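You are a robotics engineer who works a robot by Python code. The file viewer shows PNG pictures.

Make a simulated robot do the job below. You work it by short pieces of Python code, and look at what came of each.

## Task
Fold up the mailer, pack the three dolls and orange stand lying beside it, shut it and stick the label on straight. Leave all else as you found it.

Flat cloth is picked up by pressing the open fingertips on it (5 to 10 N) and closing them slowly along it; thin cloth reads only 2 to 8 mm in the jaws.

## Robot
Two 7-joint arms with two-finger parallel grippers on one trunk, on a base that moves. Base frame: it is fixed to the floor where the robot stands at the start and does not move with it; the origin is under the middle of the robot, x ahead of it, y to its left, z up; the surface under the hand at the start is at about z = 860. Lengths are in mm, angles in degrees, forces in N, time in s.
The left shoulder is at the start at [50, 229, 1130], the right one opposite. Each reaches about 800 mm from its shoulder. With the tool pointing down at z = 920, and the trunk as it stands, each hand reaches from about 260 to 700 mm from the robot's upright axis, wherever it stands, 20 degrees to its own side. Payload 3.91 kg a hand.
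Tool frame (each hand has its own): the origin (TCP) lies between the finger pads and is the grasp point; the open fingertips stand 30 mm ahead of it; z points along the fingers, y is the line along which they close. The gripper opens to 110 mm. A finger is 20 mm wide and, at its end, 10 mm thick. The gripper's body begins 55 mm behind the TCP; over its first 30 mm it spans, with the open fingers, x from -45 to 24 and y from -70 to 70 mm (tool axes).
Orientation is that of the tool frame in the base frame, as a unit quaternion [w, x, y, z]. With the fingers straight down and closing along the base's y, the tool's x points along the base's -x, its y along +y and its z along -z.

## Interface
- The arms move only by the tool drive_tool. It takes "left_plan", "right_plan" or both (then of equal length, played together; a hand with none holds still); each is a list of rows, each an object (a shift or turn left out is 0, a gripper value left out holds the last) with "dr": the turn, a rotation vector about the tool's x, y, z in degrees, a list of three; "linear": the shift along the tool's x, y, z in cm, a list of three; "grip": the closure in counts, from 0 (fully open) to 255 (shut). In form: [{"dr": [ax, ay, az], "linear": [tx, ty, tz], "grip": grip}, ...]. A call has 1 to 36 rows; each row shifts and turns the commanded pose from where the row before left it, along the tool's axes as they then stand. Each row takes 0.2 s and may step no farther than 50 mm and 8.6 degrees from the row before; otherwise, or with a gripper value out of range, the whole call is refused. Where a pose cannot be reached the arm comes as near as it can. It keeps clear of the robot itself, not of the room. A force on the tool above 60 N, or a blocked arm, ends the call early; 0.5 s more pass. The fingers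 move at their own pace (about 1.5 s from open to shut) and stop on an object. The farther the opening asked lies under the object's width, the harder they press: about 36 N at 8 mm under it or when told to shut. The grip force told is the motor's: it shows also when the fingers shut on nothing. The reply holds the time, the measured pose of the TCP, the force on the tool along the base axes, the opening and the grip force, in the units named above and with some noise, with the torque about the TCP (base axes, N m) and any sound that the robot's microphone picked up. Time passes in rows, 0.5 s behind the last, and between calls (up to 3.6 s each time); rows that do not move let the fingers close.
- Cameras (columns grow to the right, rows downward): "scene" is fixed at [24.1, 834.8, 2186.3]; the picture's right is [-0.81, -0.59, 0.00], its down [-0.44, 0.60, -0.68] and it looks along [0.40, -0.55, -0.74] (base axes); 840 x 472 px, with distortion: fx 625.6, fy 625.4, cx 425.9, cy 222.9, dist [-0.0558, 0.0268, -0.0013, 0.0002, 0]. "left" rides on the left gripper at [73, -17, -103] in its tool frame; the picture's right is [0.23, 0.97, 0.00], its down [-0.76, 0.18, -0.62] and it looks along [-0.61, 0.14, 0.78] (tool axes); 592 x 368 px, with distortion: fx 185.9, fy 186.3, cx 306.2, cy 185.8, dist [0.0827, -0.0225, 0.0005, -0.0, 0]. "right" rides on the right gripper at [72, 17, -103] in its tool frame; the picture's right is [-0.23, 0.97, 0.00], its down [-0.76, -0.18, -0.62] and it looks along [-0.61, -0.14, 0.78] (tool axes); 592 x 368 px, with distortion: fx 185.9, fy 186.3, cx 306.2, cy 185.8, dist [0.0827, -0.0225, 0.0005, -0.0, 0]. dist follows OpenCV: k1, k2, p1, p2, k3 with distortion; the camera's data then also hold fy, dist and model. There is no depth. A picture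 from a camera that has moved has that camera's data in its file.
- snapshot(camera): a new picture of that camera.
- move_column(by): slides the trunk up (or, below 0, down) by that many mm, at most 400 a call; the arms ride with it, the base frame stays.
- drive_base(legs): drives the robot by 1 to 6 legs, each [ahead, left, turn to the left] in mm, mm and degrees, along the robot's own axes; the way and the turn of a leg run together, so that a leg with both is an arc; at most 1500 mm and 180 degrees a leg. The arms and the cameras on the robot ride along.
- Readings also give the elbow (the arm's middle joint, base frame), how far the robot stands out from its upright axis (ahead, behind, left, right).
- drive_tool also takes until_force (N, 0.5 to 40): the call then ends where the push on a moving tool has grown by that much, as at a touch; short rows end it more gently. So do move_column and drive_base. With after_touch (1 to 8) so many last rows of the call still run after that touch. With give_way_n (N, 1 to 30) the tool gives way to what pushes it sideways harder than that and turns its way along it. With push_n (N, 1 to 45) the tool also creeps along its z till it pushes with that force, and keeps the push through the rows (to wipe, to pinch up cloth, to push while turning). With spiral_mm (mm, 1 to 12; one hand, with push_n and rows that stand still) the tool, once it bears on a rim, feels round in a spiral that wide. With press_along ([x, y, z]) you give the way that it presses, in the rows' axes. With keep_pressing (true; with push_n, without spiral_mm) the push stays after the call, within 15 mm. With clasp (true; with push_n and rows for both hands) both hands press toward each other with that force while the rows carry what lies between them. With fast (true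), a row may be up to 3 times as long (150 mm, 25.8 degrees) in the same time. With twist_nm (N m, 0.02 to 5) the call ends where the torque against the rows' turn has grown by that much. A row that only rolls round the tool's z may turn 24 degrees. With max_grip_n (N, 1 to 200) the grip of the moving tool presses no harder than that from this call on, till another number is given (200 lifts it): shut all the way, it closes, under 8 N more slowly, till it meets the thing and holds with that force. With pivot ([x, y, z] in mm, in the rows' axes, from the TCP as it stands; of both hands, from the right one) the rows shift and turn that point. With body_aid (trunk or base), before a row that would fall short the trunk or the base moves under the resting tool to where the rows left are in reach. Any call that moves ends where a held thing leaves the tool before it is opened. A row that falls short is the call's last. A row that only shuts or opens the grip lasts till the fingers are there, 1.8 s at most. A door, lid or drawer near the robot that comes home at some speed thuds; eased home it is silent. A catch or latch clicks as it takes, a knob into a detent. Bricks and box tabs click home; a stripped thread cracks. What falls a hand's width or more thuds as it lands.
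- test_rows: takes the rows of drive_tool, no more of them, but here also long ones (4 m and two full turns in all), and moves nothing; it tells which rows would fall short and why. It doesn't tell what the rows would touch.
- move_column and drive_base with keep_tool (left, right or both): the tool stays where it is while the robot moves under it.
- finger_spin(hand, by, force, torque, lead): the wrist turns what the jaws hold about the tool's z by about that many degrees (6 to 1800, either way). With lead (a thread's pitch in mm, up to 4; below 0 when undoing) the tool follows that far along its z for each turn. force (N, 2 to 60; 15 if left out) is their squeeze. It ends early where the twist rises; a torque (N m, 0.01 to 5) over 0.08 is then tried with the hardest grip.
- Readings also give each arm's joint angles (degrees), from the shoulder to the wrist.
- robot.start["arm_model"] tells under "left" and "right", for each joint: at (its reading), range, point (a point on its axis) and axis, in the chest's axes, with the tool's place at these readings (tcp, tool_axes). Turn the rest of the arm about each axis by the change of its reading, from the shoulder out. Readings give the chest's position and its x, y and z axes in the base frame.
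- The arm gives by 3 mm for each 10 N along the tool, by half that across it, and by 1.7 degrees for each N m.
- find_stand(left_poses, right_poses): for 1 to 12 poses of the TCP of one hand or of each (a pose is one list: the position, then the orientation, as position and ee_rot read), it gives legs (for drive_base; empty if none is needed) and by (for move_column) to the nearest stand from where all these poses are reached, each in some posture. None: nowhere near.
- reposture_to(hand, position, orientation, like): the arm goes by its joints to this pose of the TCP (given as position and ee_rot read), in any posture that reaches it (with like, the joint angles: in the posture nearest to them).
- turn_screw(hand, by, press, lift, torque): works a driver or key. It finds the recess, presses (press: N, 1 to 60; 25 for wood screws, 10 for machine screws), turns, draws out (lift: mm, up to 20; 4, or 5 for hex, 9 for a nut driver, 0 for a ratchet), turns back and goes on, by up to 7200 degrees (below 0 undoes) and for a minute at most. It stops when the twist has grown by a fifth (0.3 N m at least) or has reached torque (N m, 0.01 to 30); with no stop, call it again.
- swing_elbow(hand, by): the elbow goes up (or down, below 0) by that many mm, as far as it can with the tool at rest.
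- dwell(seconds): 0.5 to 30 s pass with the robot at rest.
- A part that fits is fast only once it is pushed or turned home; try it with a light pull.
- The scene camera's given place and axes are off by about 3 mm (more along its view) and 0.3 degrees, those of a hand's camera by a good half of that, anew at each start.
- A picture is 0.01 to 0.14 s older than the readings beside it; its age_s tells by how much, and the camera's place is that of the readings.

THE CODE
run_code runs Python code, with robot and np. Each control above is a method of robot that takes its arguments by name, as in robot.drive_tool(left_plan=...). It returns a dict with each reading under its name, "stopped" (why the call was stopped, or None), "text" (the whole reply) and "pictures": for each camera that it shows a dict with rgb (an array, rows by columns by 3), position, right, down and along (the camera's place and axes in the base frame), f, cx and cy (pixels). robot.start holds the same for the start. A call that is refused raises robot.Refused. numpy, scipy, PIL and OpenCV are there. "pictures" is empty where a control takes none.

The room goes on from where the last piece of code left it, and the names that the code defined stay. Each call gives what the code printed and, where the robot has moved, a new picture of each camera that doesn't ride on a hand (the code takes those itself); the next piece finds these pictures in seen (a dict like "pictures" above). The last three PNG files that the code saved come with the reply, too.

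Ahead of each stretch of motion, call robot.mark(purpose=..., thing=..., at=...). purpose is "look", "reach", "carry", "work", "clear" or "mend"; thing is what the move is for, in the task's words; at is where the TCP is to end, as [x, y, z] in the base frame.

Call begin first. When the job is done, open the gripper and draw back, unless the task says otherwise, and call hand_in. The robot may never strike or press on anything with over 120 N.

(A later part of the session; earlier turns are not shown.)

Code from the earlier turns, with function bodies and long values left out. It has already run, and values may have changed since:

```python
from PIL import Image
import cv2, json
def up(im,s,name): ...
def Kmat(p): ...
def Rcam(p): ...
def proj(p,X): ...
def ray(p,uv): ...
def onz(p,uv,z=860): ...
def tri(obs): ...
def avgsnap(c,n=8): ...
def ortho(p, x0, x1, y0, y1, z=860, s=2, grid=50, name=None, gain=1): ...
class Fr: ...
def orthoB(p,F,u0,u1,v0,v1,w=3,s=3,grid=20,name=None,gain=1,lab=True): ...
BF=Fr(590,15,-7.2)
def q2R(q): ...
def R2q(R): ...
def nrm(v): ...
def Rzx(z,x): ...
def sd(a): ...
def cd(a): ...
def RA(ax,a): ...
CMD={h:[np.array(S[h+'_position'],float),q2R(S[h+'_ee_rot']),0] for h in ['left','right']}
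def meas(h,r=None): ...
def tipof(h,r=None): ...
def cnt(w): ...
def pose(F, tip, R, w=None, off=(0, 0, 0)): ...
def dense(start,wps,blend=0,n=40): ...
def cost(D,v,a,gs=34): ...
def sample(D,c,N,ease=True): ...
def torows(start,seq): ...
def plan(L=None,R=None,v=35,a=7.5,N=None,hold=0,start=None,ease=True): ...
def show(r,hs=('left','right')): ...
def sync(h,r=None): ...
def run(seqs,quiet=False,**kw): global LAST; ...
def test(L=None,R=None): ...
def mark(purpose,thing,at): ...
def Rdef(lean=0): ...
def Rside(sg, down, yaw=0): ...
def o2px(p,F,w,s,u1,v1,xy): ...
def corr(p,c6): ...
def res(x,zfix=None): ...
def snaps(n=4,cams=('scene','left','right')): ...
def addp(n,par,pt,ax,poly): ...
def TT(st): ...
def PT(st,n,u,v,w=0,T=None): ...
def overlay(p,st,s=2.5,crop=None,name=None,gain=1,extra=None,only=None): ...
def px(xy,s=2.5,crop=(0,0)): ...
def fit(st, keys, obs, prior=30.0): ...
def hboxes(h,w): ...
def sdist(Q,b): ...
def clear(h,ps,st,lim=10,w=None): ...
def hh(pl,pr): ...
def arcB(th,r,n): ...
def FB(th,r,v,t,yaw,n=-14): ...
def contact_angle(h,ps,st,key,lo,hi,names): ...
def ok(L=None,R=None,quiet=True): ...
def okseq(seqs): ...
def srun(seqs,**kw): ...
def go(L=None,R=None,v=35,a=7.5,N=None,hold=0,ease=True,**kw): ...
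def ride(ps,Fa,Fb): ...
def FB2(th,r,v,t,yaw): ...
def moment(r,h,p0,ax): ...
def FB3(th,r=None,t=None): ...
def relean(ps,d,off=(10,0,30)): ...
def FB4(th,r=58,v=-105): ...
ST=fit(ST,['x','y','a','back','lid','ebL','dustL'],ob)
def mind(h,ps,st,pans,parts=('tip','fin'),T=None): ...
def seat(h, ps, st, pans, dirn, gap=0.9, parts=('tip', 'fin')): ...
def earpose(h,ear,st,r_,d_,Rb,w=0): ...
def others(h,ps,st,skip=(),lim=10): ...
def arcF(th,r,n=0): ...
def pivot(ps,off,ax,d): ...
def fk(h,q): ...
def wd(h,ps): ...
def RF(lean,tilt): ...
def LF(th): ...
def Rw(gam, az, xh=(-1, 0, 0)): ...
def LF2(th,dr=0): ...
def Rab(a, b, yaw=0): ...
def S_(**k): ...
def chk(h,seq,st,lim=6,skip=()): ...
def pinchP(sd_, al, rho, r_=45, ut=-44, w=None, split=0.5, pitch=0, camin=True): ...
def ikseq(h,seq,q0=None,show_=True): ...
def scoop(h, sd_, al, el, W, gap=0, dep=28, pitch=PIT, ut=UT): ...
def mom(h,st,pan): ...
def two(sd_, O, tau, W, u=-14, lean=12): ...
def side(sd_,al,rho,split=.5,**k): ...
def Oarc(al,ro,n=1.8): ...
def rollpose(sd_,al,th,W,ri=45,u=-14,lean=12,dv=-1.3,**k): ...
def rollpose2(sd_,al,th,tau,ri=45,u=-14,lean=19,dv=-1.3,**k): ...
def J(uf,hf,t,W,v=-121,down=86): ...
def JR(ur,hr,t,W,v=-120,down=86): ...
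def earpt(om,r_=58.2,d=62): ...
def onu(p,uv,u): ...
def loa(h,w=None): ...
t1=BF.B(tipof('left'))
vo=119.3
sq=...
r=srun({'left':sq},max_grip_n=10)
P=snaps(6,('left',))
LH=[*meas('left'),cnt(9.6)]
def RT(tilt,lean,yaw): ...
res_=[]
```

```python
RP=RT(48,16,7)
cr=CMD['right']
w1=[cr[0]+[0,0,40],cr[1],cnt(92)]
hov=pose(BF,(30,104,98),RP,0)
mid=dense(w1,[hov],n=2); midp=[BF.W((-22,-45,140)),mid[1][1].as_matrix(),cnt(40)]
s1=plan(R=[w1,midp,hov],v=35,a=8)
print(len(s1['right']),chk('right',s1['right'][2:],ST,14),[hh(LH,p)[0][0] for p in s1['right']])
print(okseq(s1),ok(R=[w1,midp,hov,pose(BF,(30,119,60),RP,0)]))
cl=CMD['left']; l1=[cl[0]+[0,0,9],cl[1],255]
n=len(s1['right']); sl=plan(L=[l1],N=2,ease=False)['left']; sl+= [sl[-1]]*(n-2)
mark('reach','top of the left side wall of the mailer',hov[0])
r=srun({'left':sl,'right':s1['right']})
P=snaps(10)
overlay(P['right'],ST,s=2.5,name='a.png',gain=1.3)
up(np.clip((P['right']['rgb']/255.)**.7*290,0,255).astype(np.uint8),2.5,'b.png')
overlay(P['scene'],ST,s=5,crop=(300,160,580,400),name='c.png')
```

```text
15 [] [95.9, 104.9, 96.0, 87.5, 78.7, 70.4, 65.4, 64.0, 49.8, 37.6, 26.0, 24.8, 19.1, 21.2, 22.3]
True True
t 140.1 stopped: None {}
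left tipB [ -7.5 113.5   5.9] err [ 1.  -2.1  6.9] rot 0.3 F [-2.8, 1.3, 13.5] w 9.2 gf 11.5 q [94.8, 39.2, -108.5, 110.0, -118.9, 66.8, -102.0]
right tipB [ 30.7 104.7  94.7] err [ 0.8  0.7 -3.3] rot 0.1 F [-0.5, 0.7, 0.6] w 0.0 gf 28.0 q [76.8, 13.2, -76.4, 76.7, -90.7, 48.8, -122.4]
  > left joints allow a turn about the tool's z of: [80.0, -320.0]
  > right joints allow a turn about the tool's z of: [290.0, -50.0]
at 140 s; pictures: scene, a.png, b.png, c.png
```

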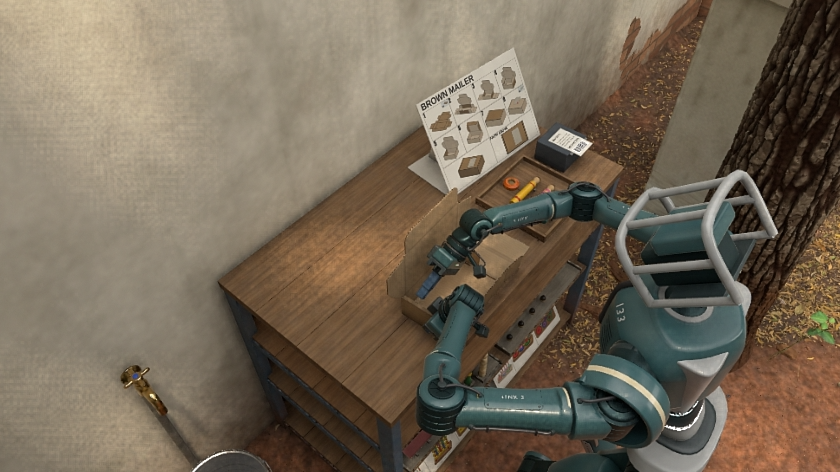

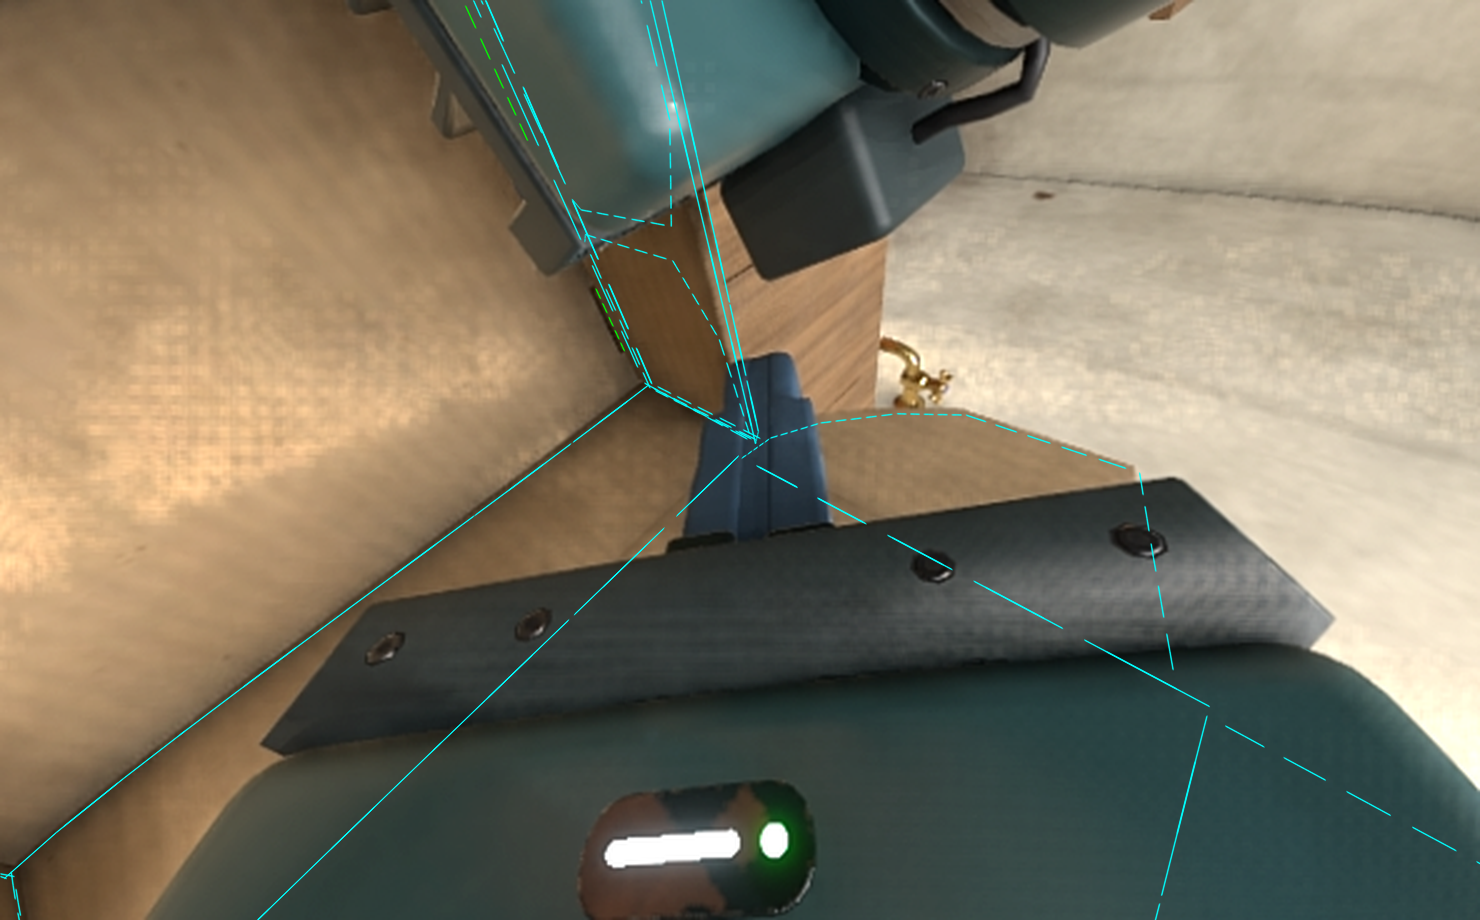

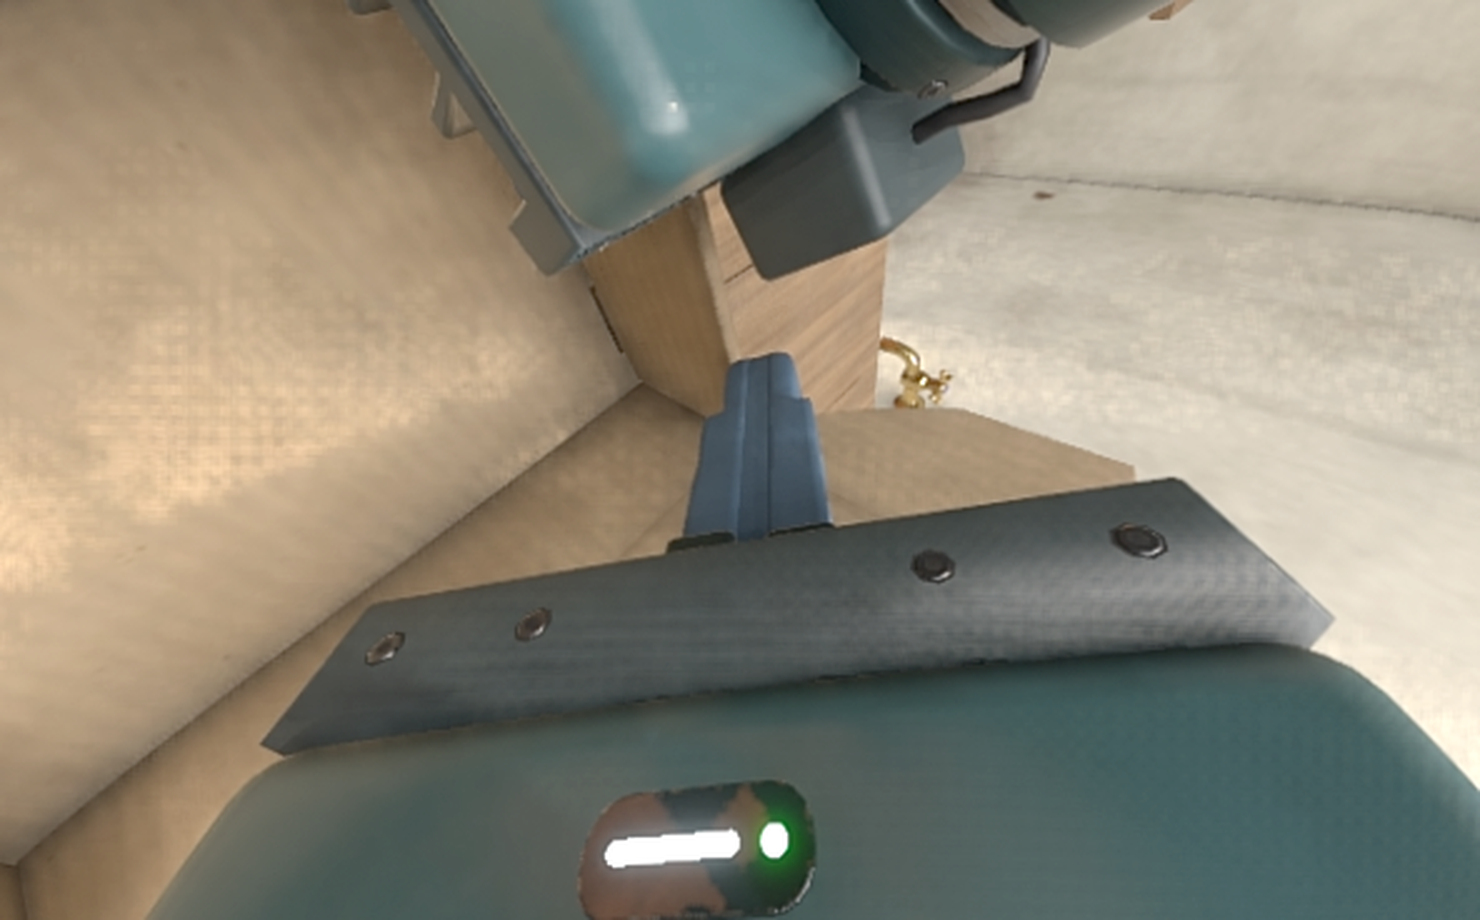

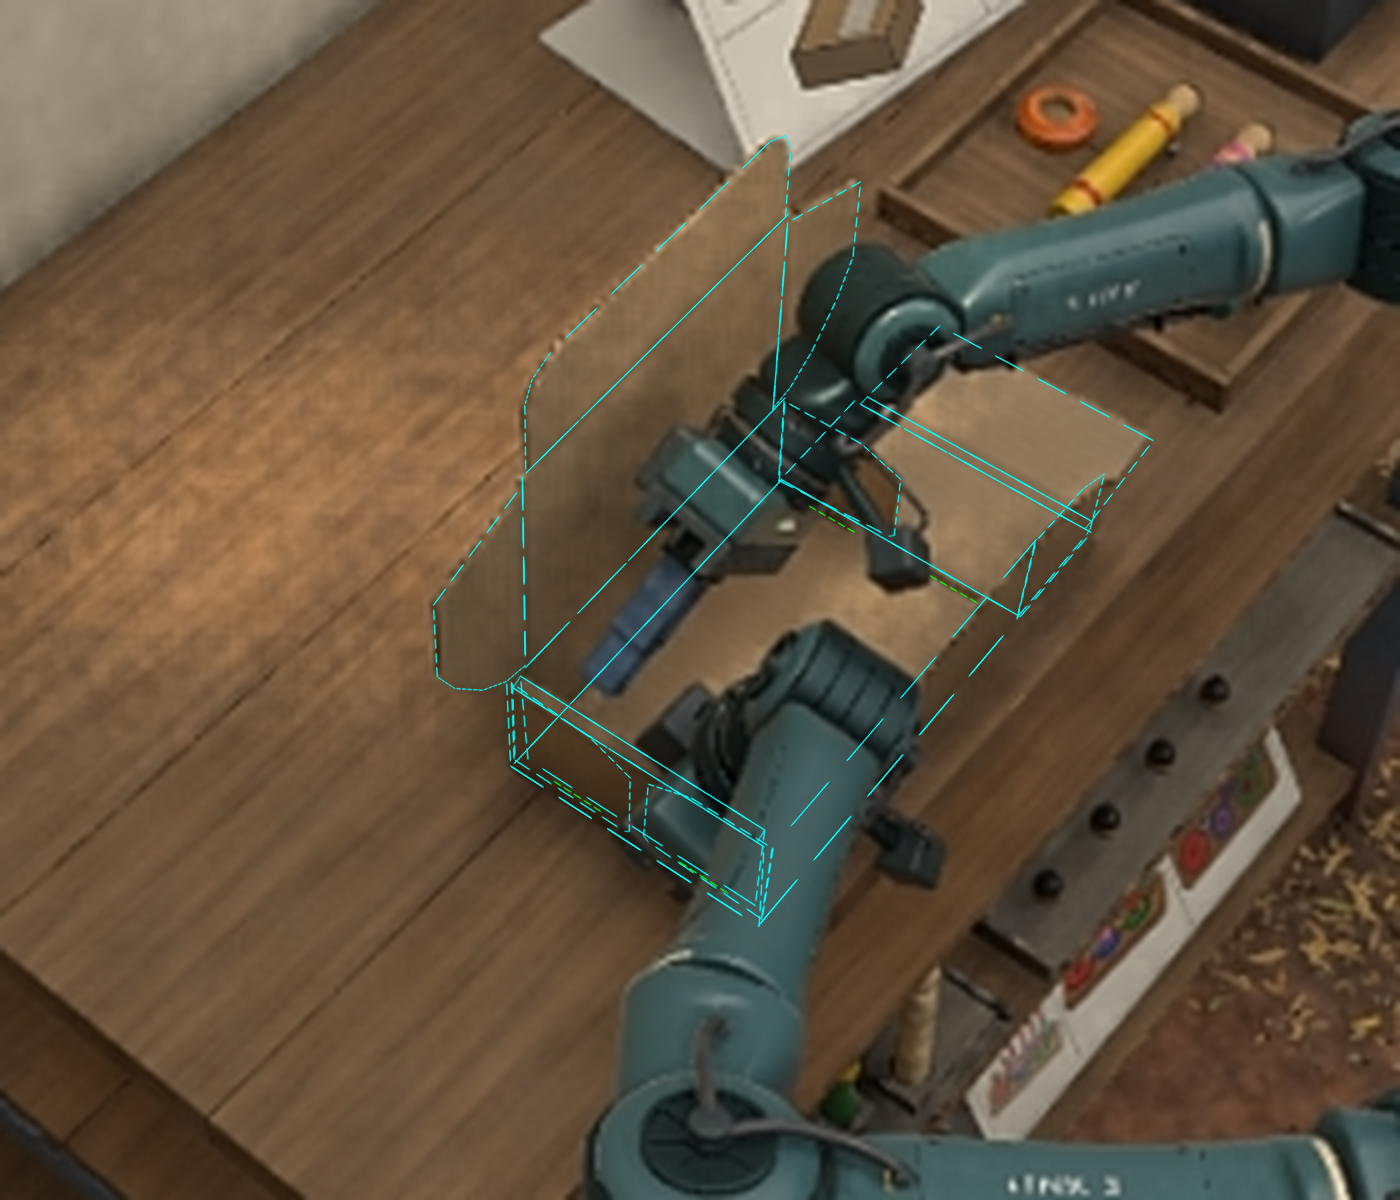

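```python
Rr=snaps(20,('right',))['right']
x0,y0,x1,y1=220,90,300,170
im=np.clip((Rr['rgb'][y0:y1,x0:x1]/255.)**.8*330,0,255).astype(np.uint8)
im=np.array(Image.fromarray(im).resize((1280,1280),Image.BICUBIC)); Image.fromarray(im).save('a.png')
for v_ in range(104,120,2):
    for u_ in (10,20,24.6,40,56.3,70):
        q=(proj(Rr,BF.W([u_,v_,1.8]))[0]-[x0,y0]+.5)*16
        cv2.circle(im,(int(q[0]),int(q[1])),3 if v_!=112 else 7,(0,255,255),-1)
Image.fromarray(im).save('b.png'); print(BF.B(Rr['position']))
```

```text
[-62.47  26.47 178.83]
at 140 s; pictures: a.png, b.png
```

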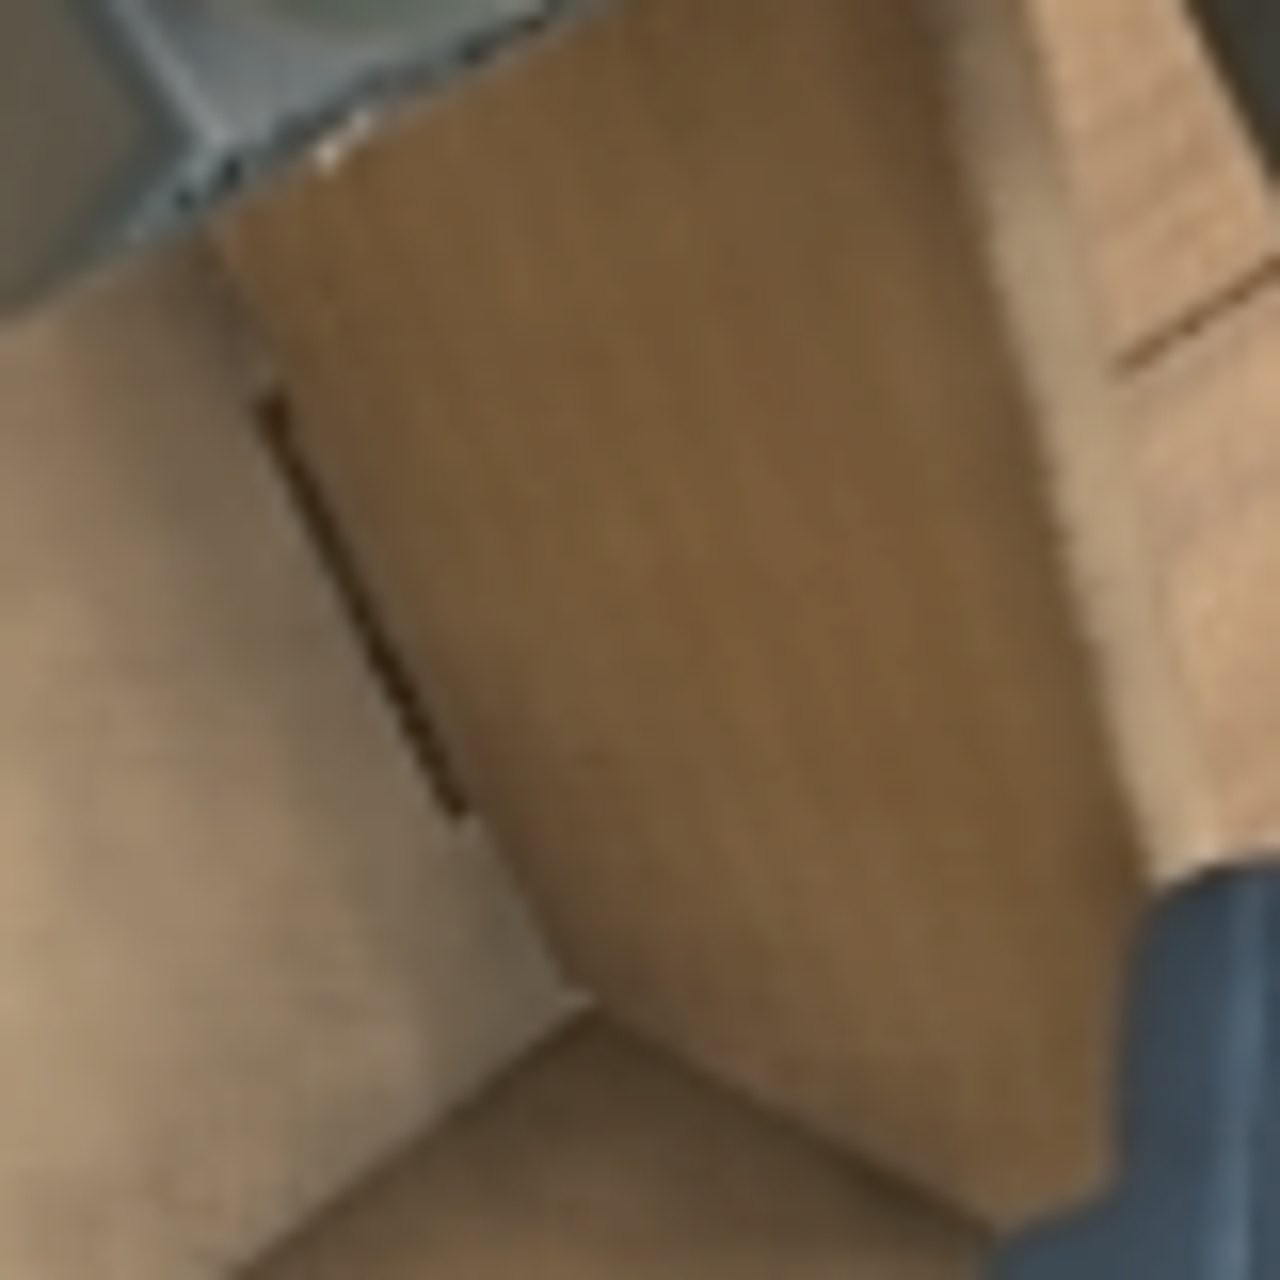

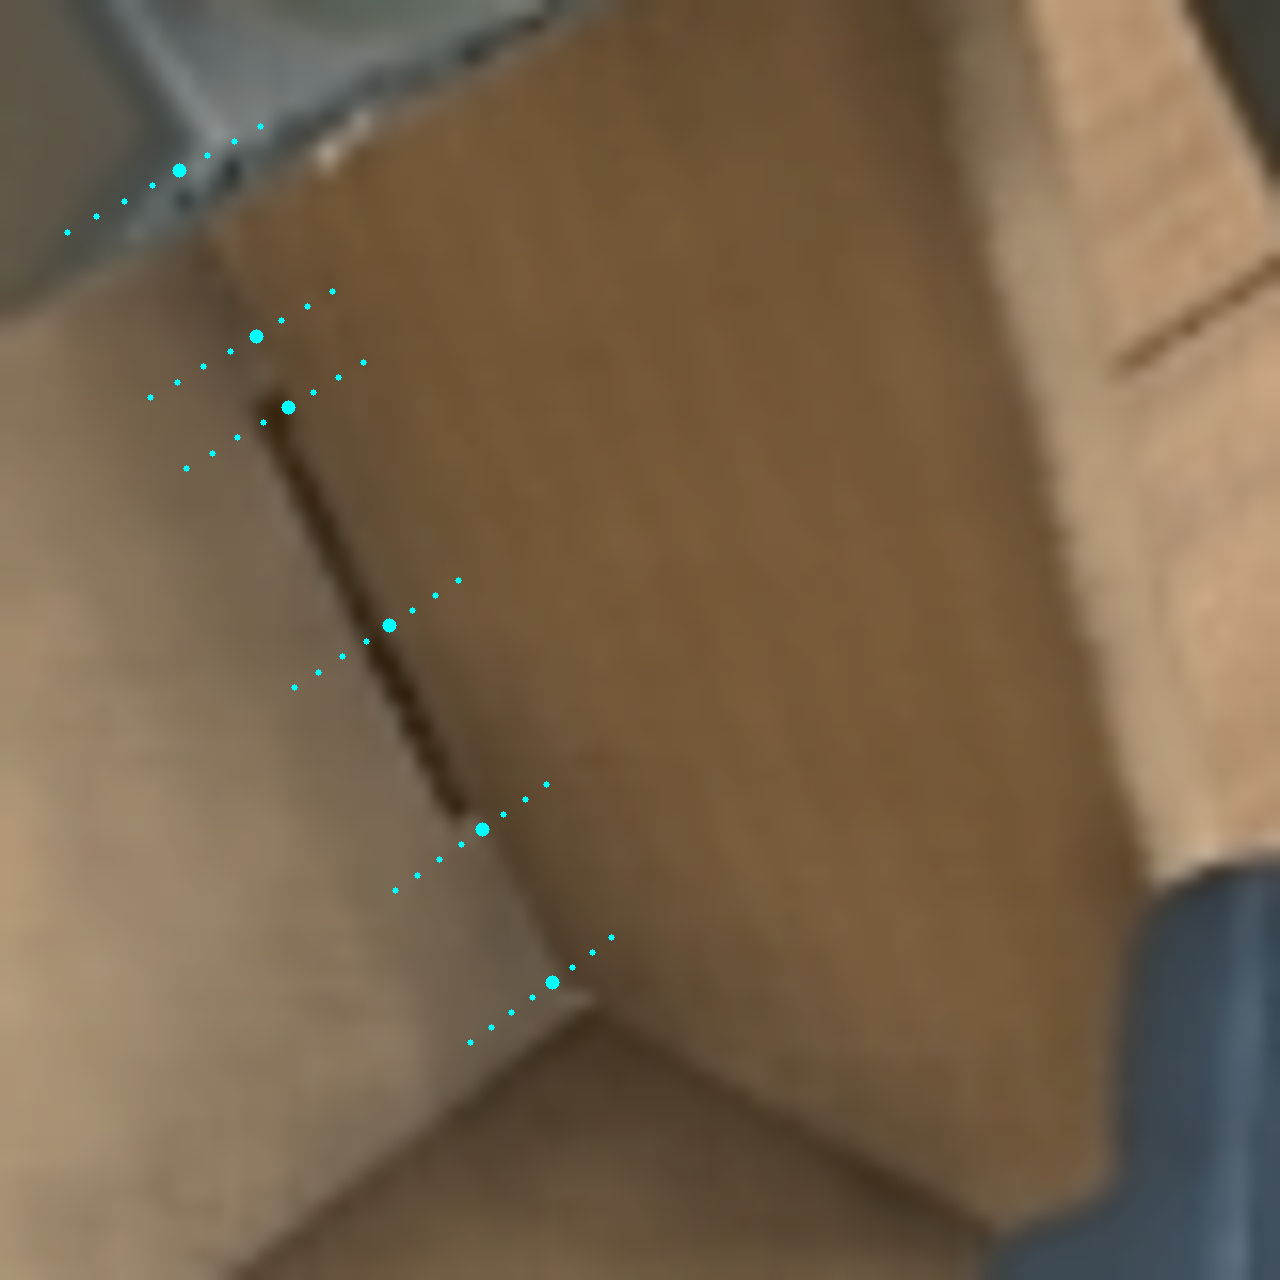

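```python
sync('right')
seq=[pose(BF,p_,RP,0) for p_ in ((30,112,93),(30,117,90),(30,118.3,87))]+[pose(BF,(30,118.3,z),RP,0) for z in (84,81,78,75,72,69,66)]
mark('work','top of the left side wall of the mailer',seq[5][0])
r=srun({'right':seq},until_force=32)
print(r['text'] if 'click' in r['text'] else '')
loa('right',75)
P=snaps(8)
up(np.clip((P['left']['rgb'][130:240,270:380]/255.)**.7*300,0,255).astype(np.uint8),11,'c.png')
up(np.clip((P['right']['rgb'][60:220,200:360]/255.)**.8*330,0,255).astype(np.uint8),8,'b.png')
```

```text
t 142.5 stopped: None {}
left tipB [ -7.6 113.7   5.8] err [ 1.  -2.   6.9] rot 0.4 F [-0.5, 3.1, 11.9] w 9.2 gf 11.5 q [94.6, 39.3, -108.5, 109.8, -118.8, 66.6, -102.3]
right tipB [ 30.  117.3  79. ] err [-0.1 -1.4 12.5] rot 1.2 F [-1.6, -3.0, 17.5] w 0.0 gf 27.3 q [74.8, 11.1, -77.1, 74.5, -91.8, 46.2, -123.4]
  > right joints allow a turn about the tool's z of: [300.0, -40.0]

right F [-1.5 -3.  17.5] M [0.28 0.02 0.01] through [ 25.1 114.5  75. ]
at 143 s; pictures: scene, c.png, b.png
```

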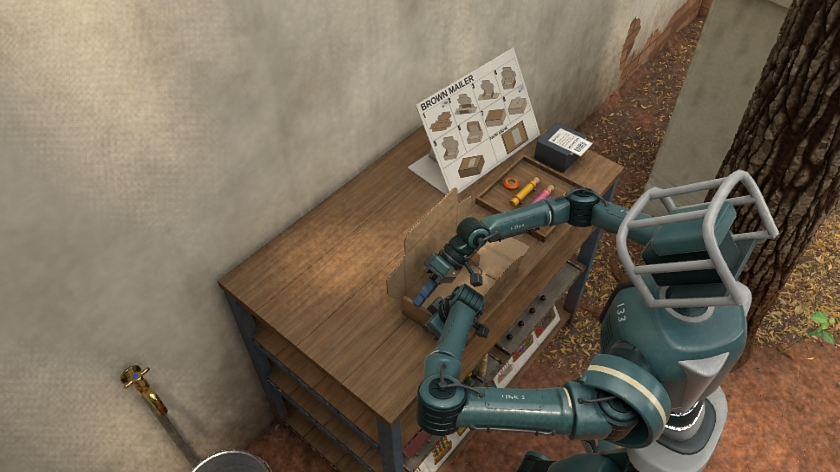

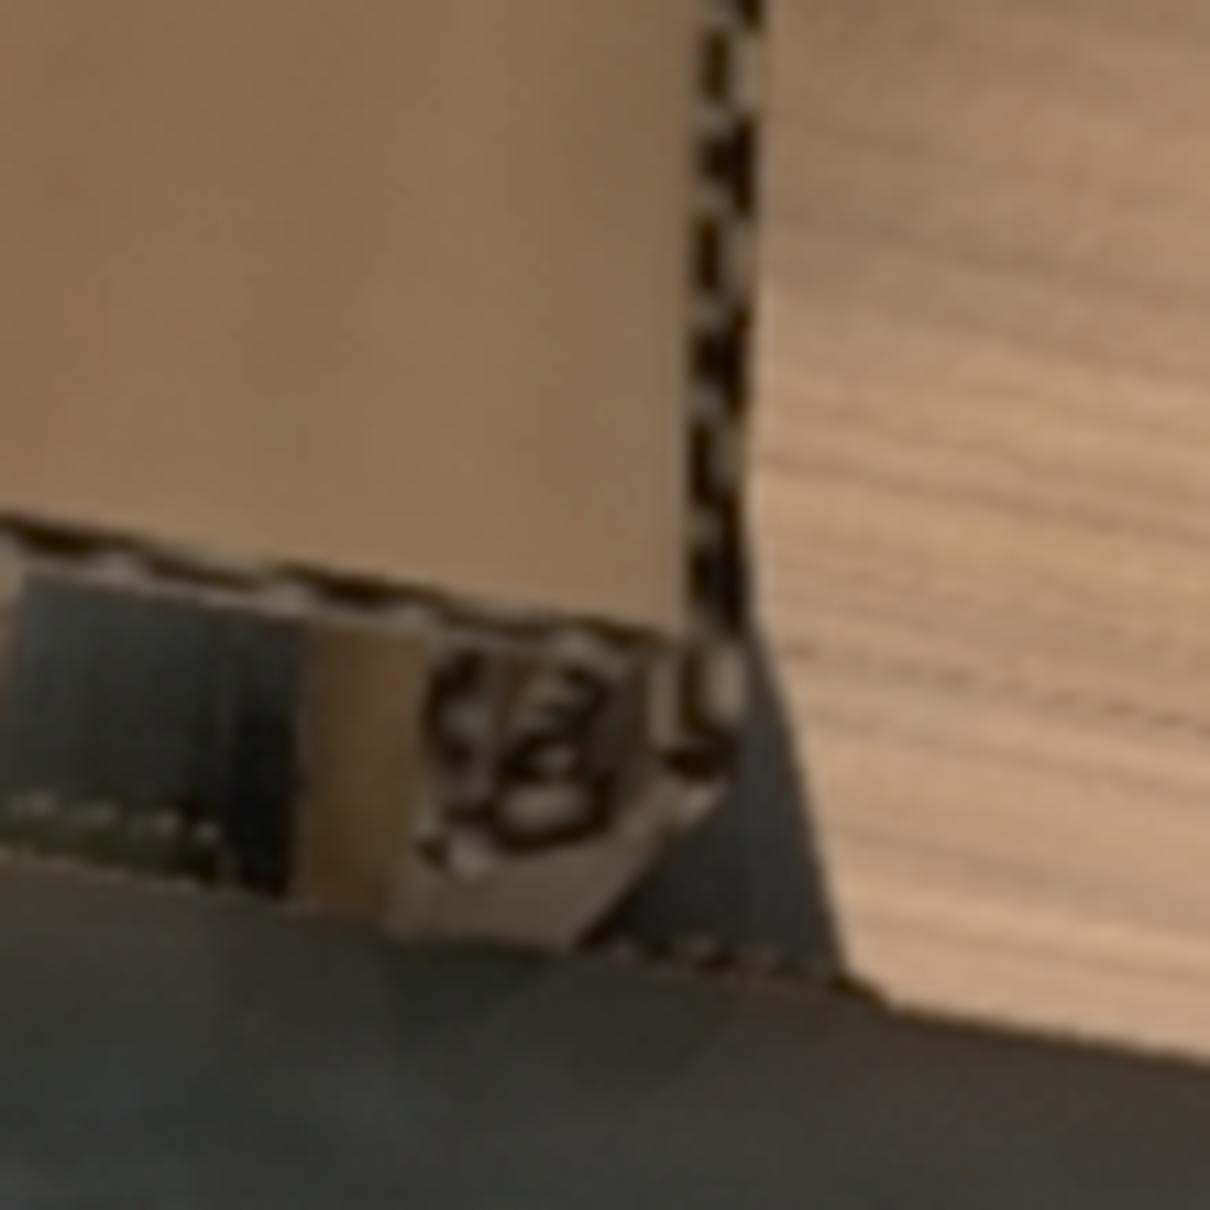

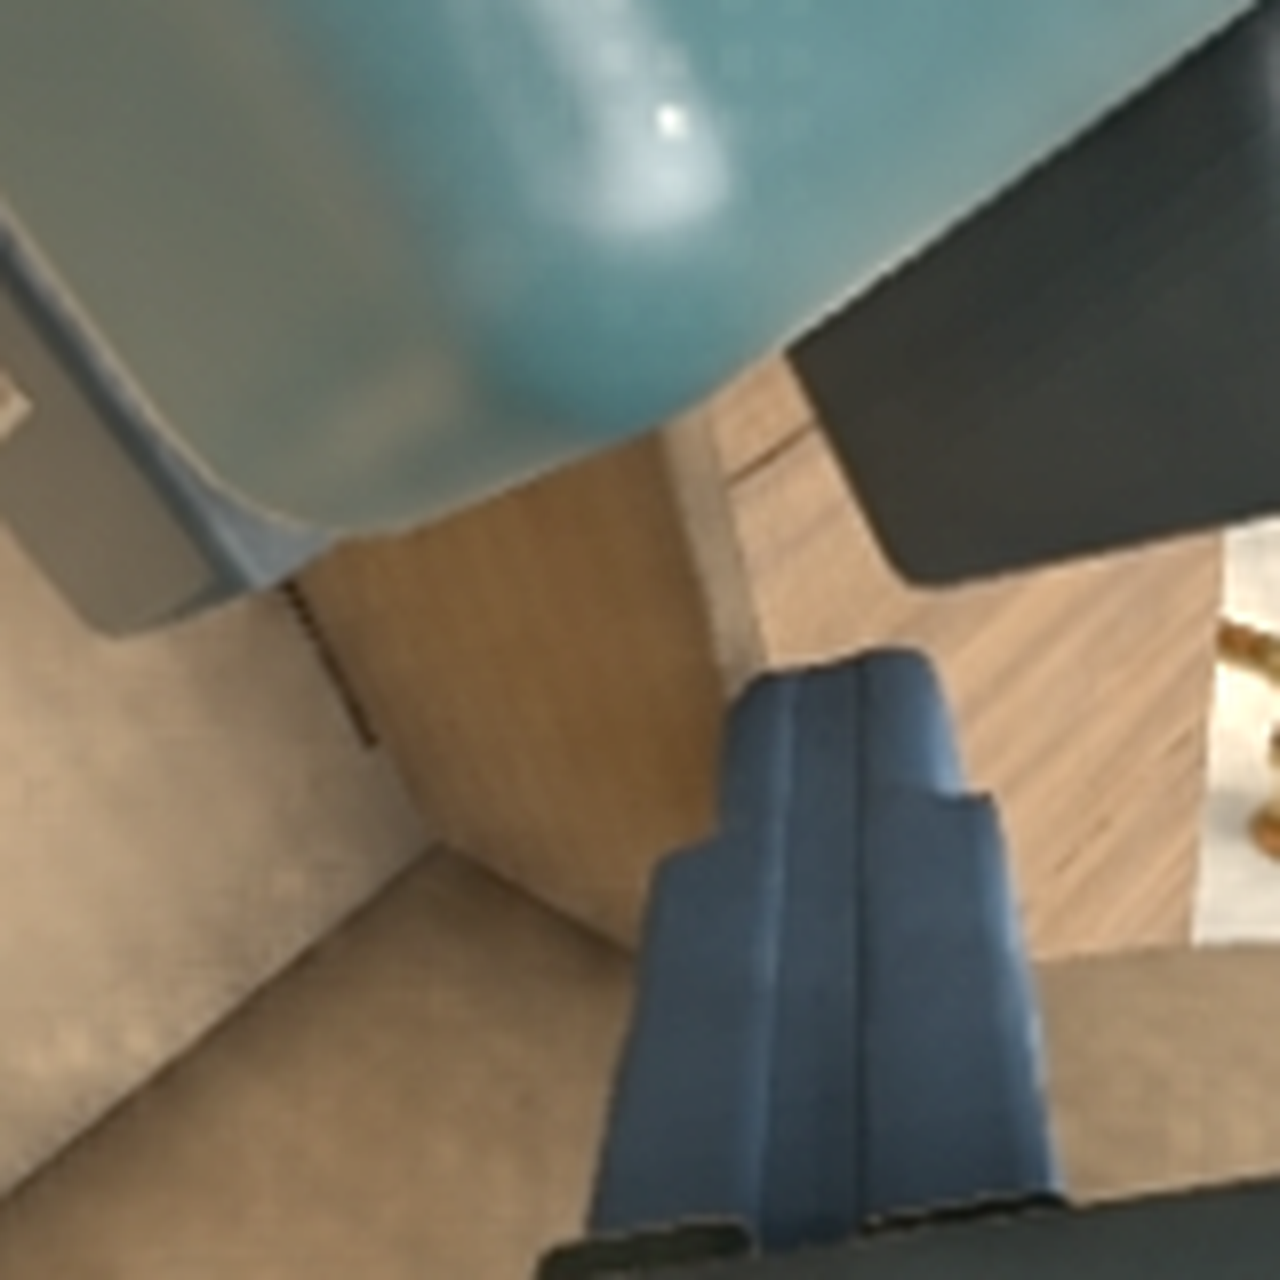

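```python
seq=[pose(BF,(30,118.3,z),RP,0) for z in (62,58,54,50)]
r=srun({'right':seq},until_force=26)
print(r['text'] if 'click' in r['text'] else '')
loa('right',73); loa('left',73)
P=snaps(8)
up(np.clip((P['left']['rgb'][130:240,270:380]/255.)**.7*300,0,255).astype(np.uint8),11,'c.png')
up(np.clip((P['right']['rgb'][60:220,200:360]/255.)**.8*330,0,255).astype(np.uint8),8,'b.png')
```

```text
t 143.6 stopped: None {}
left tipB [ -7.6 113.7   5.7] err [ 1.  -1.9  6.8] rot 0.4 F [2.9, 2.6, 10.6] w 9.2 gf 11.7 q [94.5, 39.2, -108.5, 109.5, -118.7, 66.4, -102.5]
right tipB [ 31.2 118.4  78.1] err [ 0.9 -0.9 26.9] rot 2.9 F [-1.2, -3.7, 38.6] w 0.0 gf 27.3 q [73.6, 11.6, -76.7, 74.8, -91.7, 44.5, -124.6]
  > right joints allow a turn about the tool's z of: [300.0, -40.0]

right F [-1.1 -3.7 38.6] M [0.59 0.13 0.03] through [ 22.6 112.6  73. ]
left F [ 2.9  2.7 10.6] M [-0.04  0.46  0.1 ] through [-49.2 115.7  73. ]
at 144 s; pictures: scene, c.png, b.png
```

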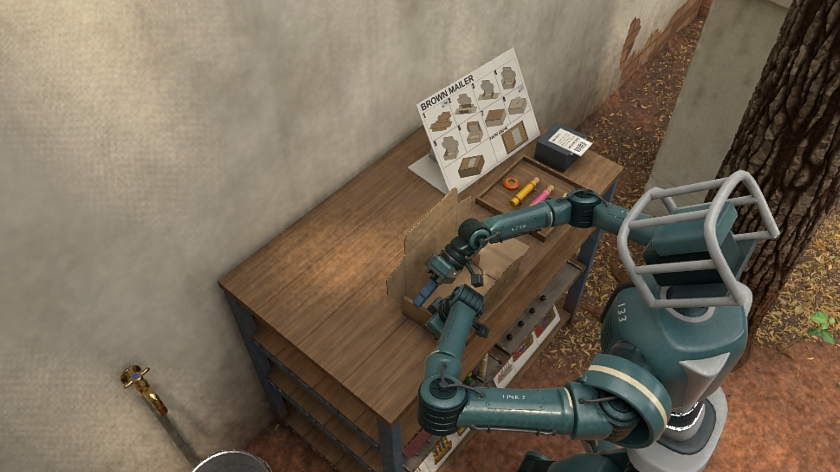

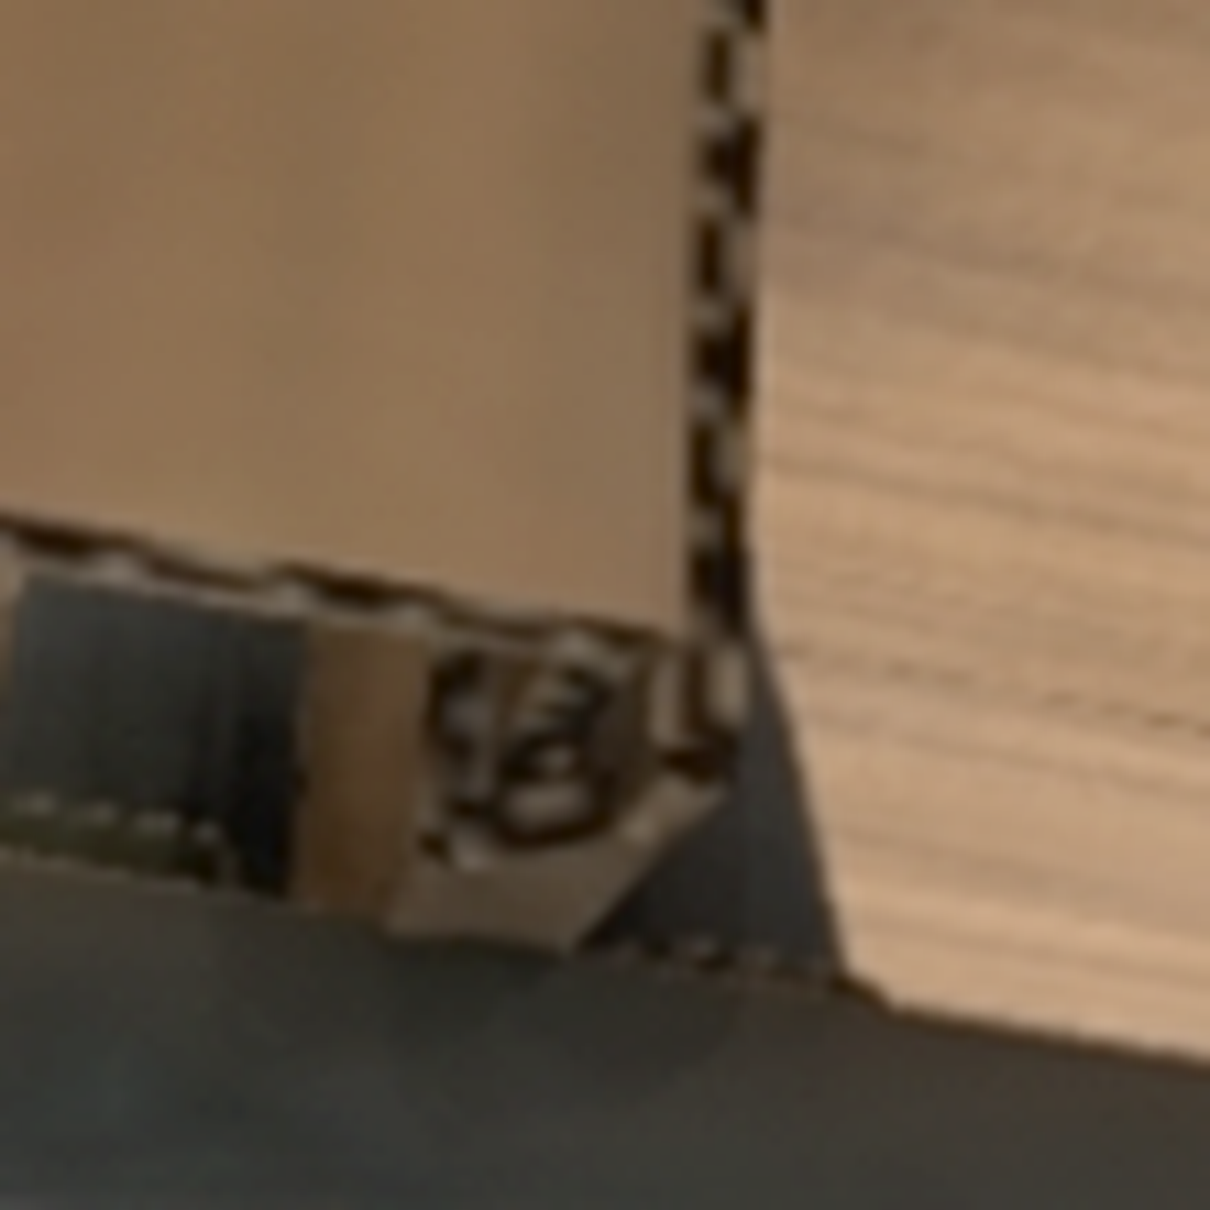

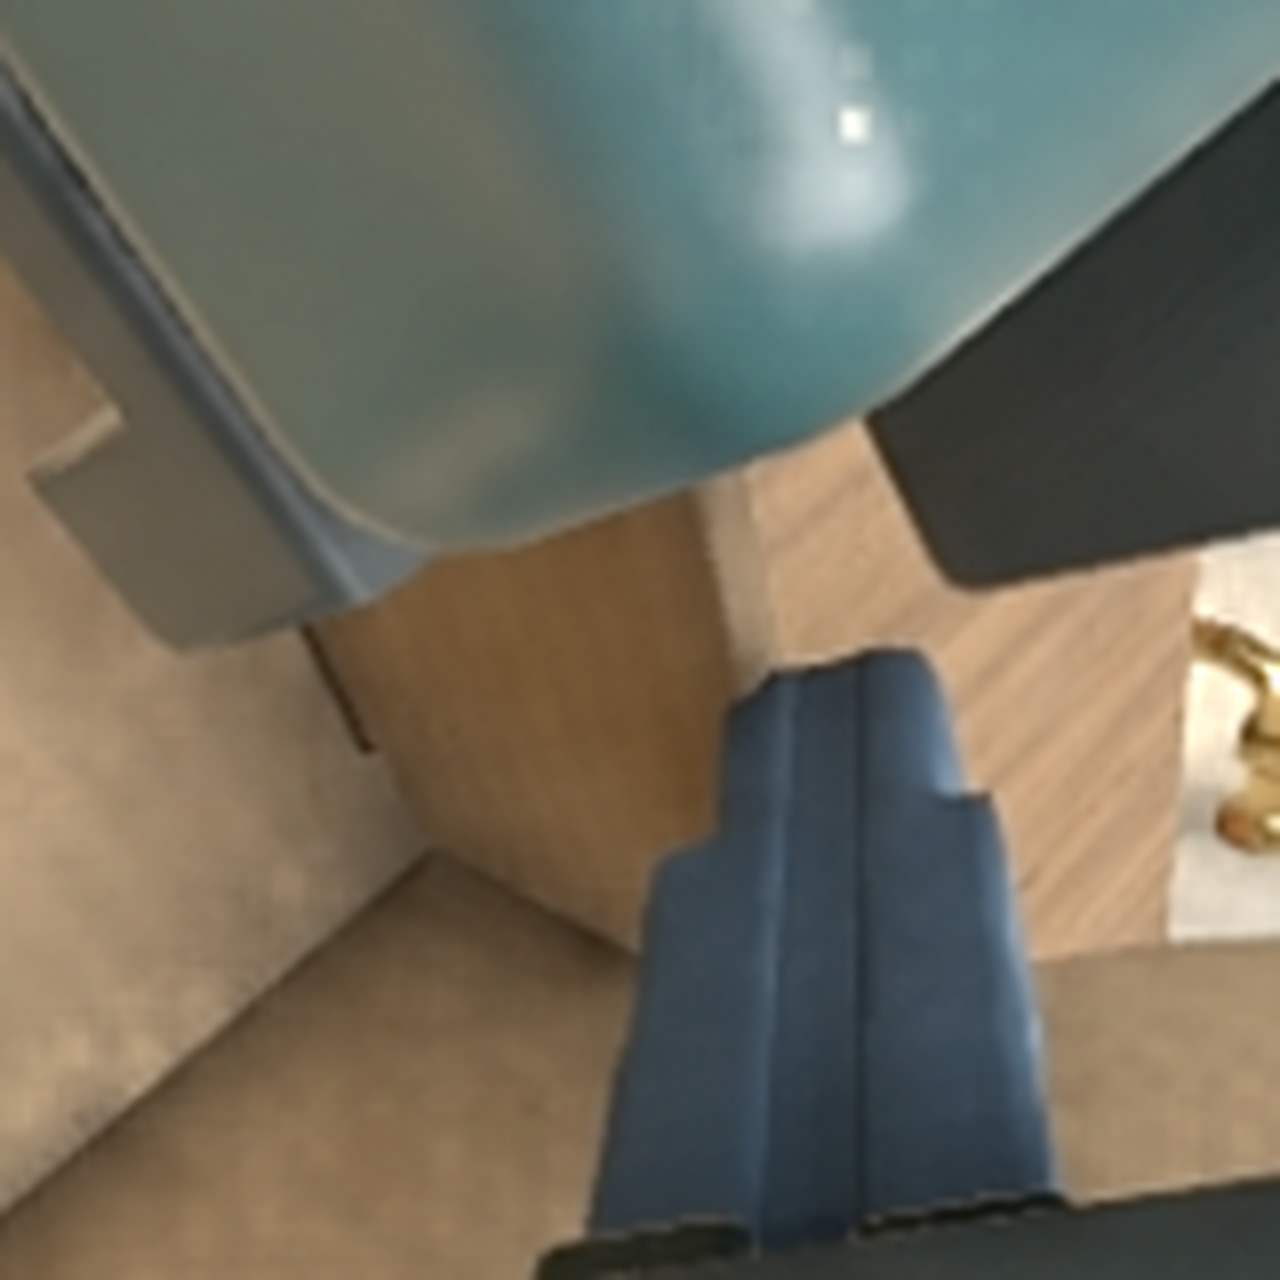

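```python
c=CMD['left']
sq=[]
for d_,W in ((1.3,12.5),(2.7,16),(4,16),(4.8,16),(4.8,16)):
    ps=pivot(c,(23.5,0,-55),BF.R[:,0],d_); ps[2]=cnt(W); sq.append(ps)
mark('work','left side wall of the mailer',sq[-1][0])
r=srun({'left':sq},max_grip_n=200)
print(r['text'] if 'click' in r['text'] else '')
loa('right',73); loa('left',73)
P=snaps(8)
up(np.clip((P['left']['rgb'][130:240,270:380]/255.)**.7*300,0,255).astype(np.uint8),11,'c.png')
up(np.clip((P['right']['rgb'][60:220,200:360]/255.)**.8*330,0,255).astype(np.uint8),8,'b.png')
```

```text
t 145.6 stopped: None {'heard': 'click, click'}
left tipB [ -7.9 117.7   5.6] err [ 0.6 -3.   6.5] rot 0.8 F [0.0, -2.2, 9.7] w 17.0 gf 1.7 q [95.3, 37.2, -109.5, 109.1, -119.3, 69.8, -103.0]
right tipB [ 30.  118.2  75.2] err [-0.3 -1.  24.1] rot 2.8 F [-1.5, -4.5, 35.8] w 0.0 gf 27.5 q [73.5, 11.6, -76.8, 74.7, -91.7, 44.5, -124.7]
  > left joints allow a turn about the tool's z of: [80.0, -320.0]
  > heard: click, click
time_s: 145.6
left_position: [501.2, 145.5, 894.4]
left_ee_rot: [0.229, 0.028, 0.972, 0.035]
left_force: [0.0, -2.2, 9.7]
left_ft_torque: [-0.32, 0.17, -0.16]
left_gripper_width: 17.0
left_grasp_force: 1.7
left_joint angles: [95.3, 37.2, -109.5, 109.1, -119.3, 69.8, -103.0]
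left_elbow: [305.5, 402.4, 1149.3]
right_position: [546.3, 123.9, 955.4]
right_ee_rot: [0.112, 0.008, 0.896, 0.43]
right_force: [-1.5, -4.5, 35.8]
right_ft_torque: [0.54, 0.08, 0.06]
right_gripper_width: 0.0
right_grasp_force: 27.5
right_joint angles: [73.5, 11.6, -76.8, 74.7, -91.7, 44.5, -124.7]
right_elbow: [348.1, -271.9, 1050.7]
left joints allow a turn about the tool's z of: [80.0, -320.0]
trunk travel left (down, up): [-352.0, 151.0]
robot x, y, heading: [-1.3, 0.1, 0.0]
stands out: [579.0, 295.0, 466.0, 340.0]
chest position: [-4.1, -1.2, 1132.2]
chest axes: [[1.0, -0.0001, 0.0041], [0.0001, 1.0, 0.0016], [-0.0041, -0.0016, 1.0]]
heard: click, click
right F [-1.4 -4.5 35.8] M [0.54 0.09 0.06] through [ 22.4 112.7  73. ]
left F [ 0.  -2.2  9.7] M [-0.32  0.16 -0.16] through [-33.7  73.4  73. ]
at 146 s; pictures: scene, c.png, b.png
```

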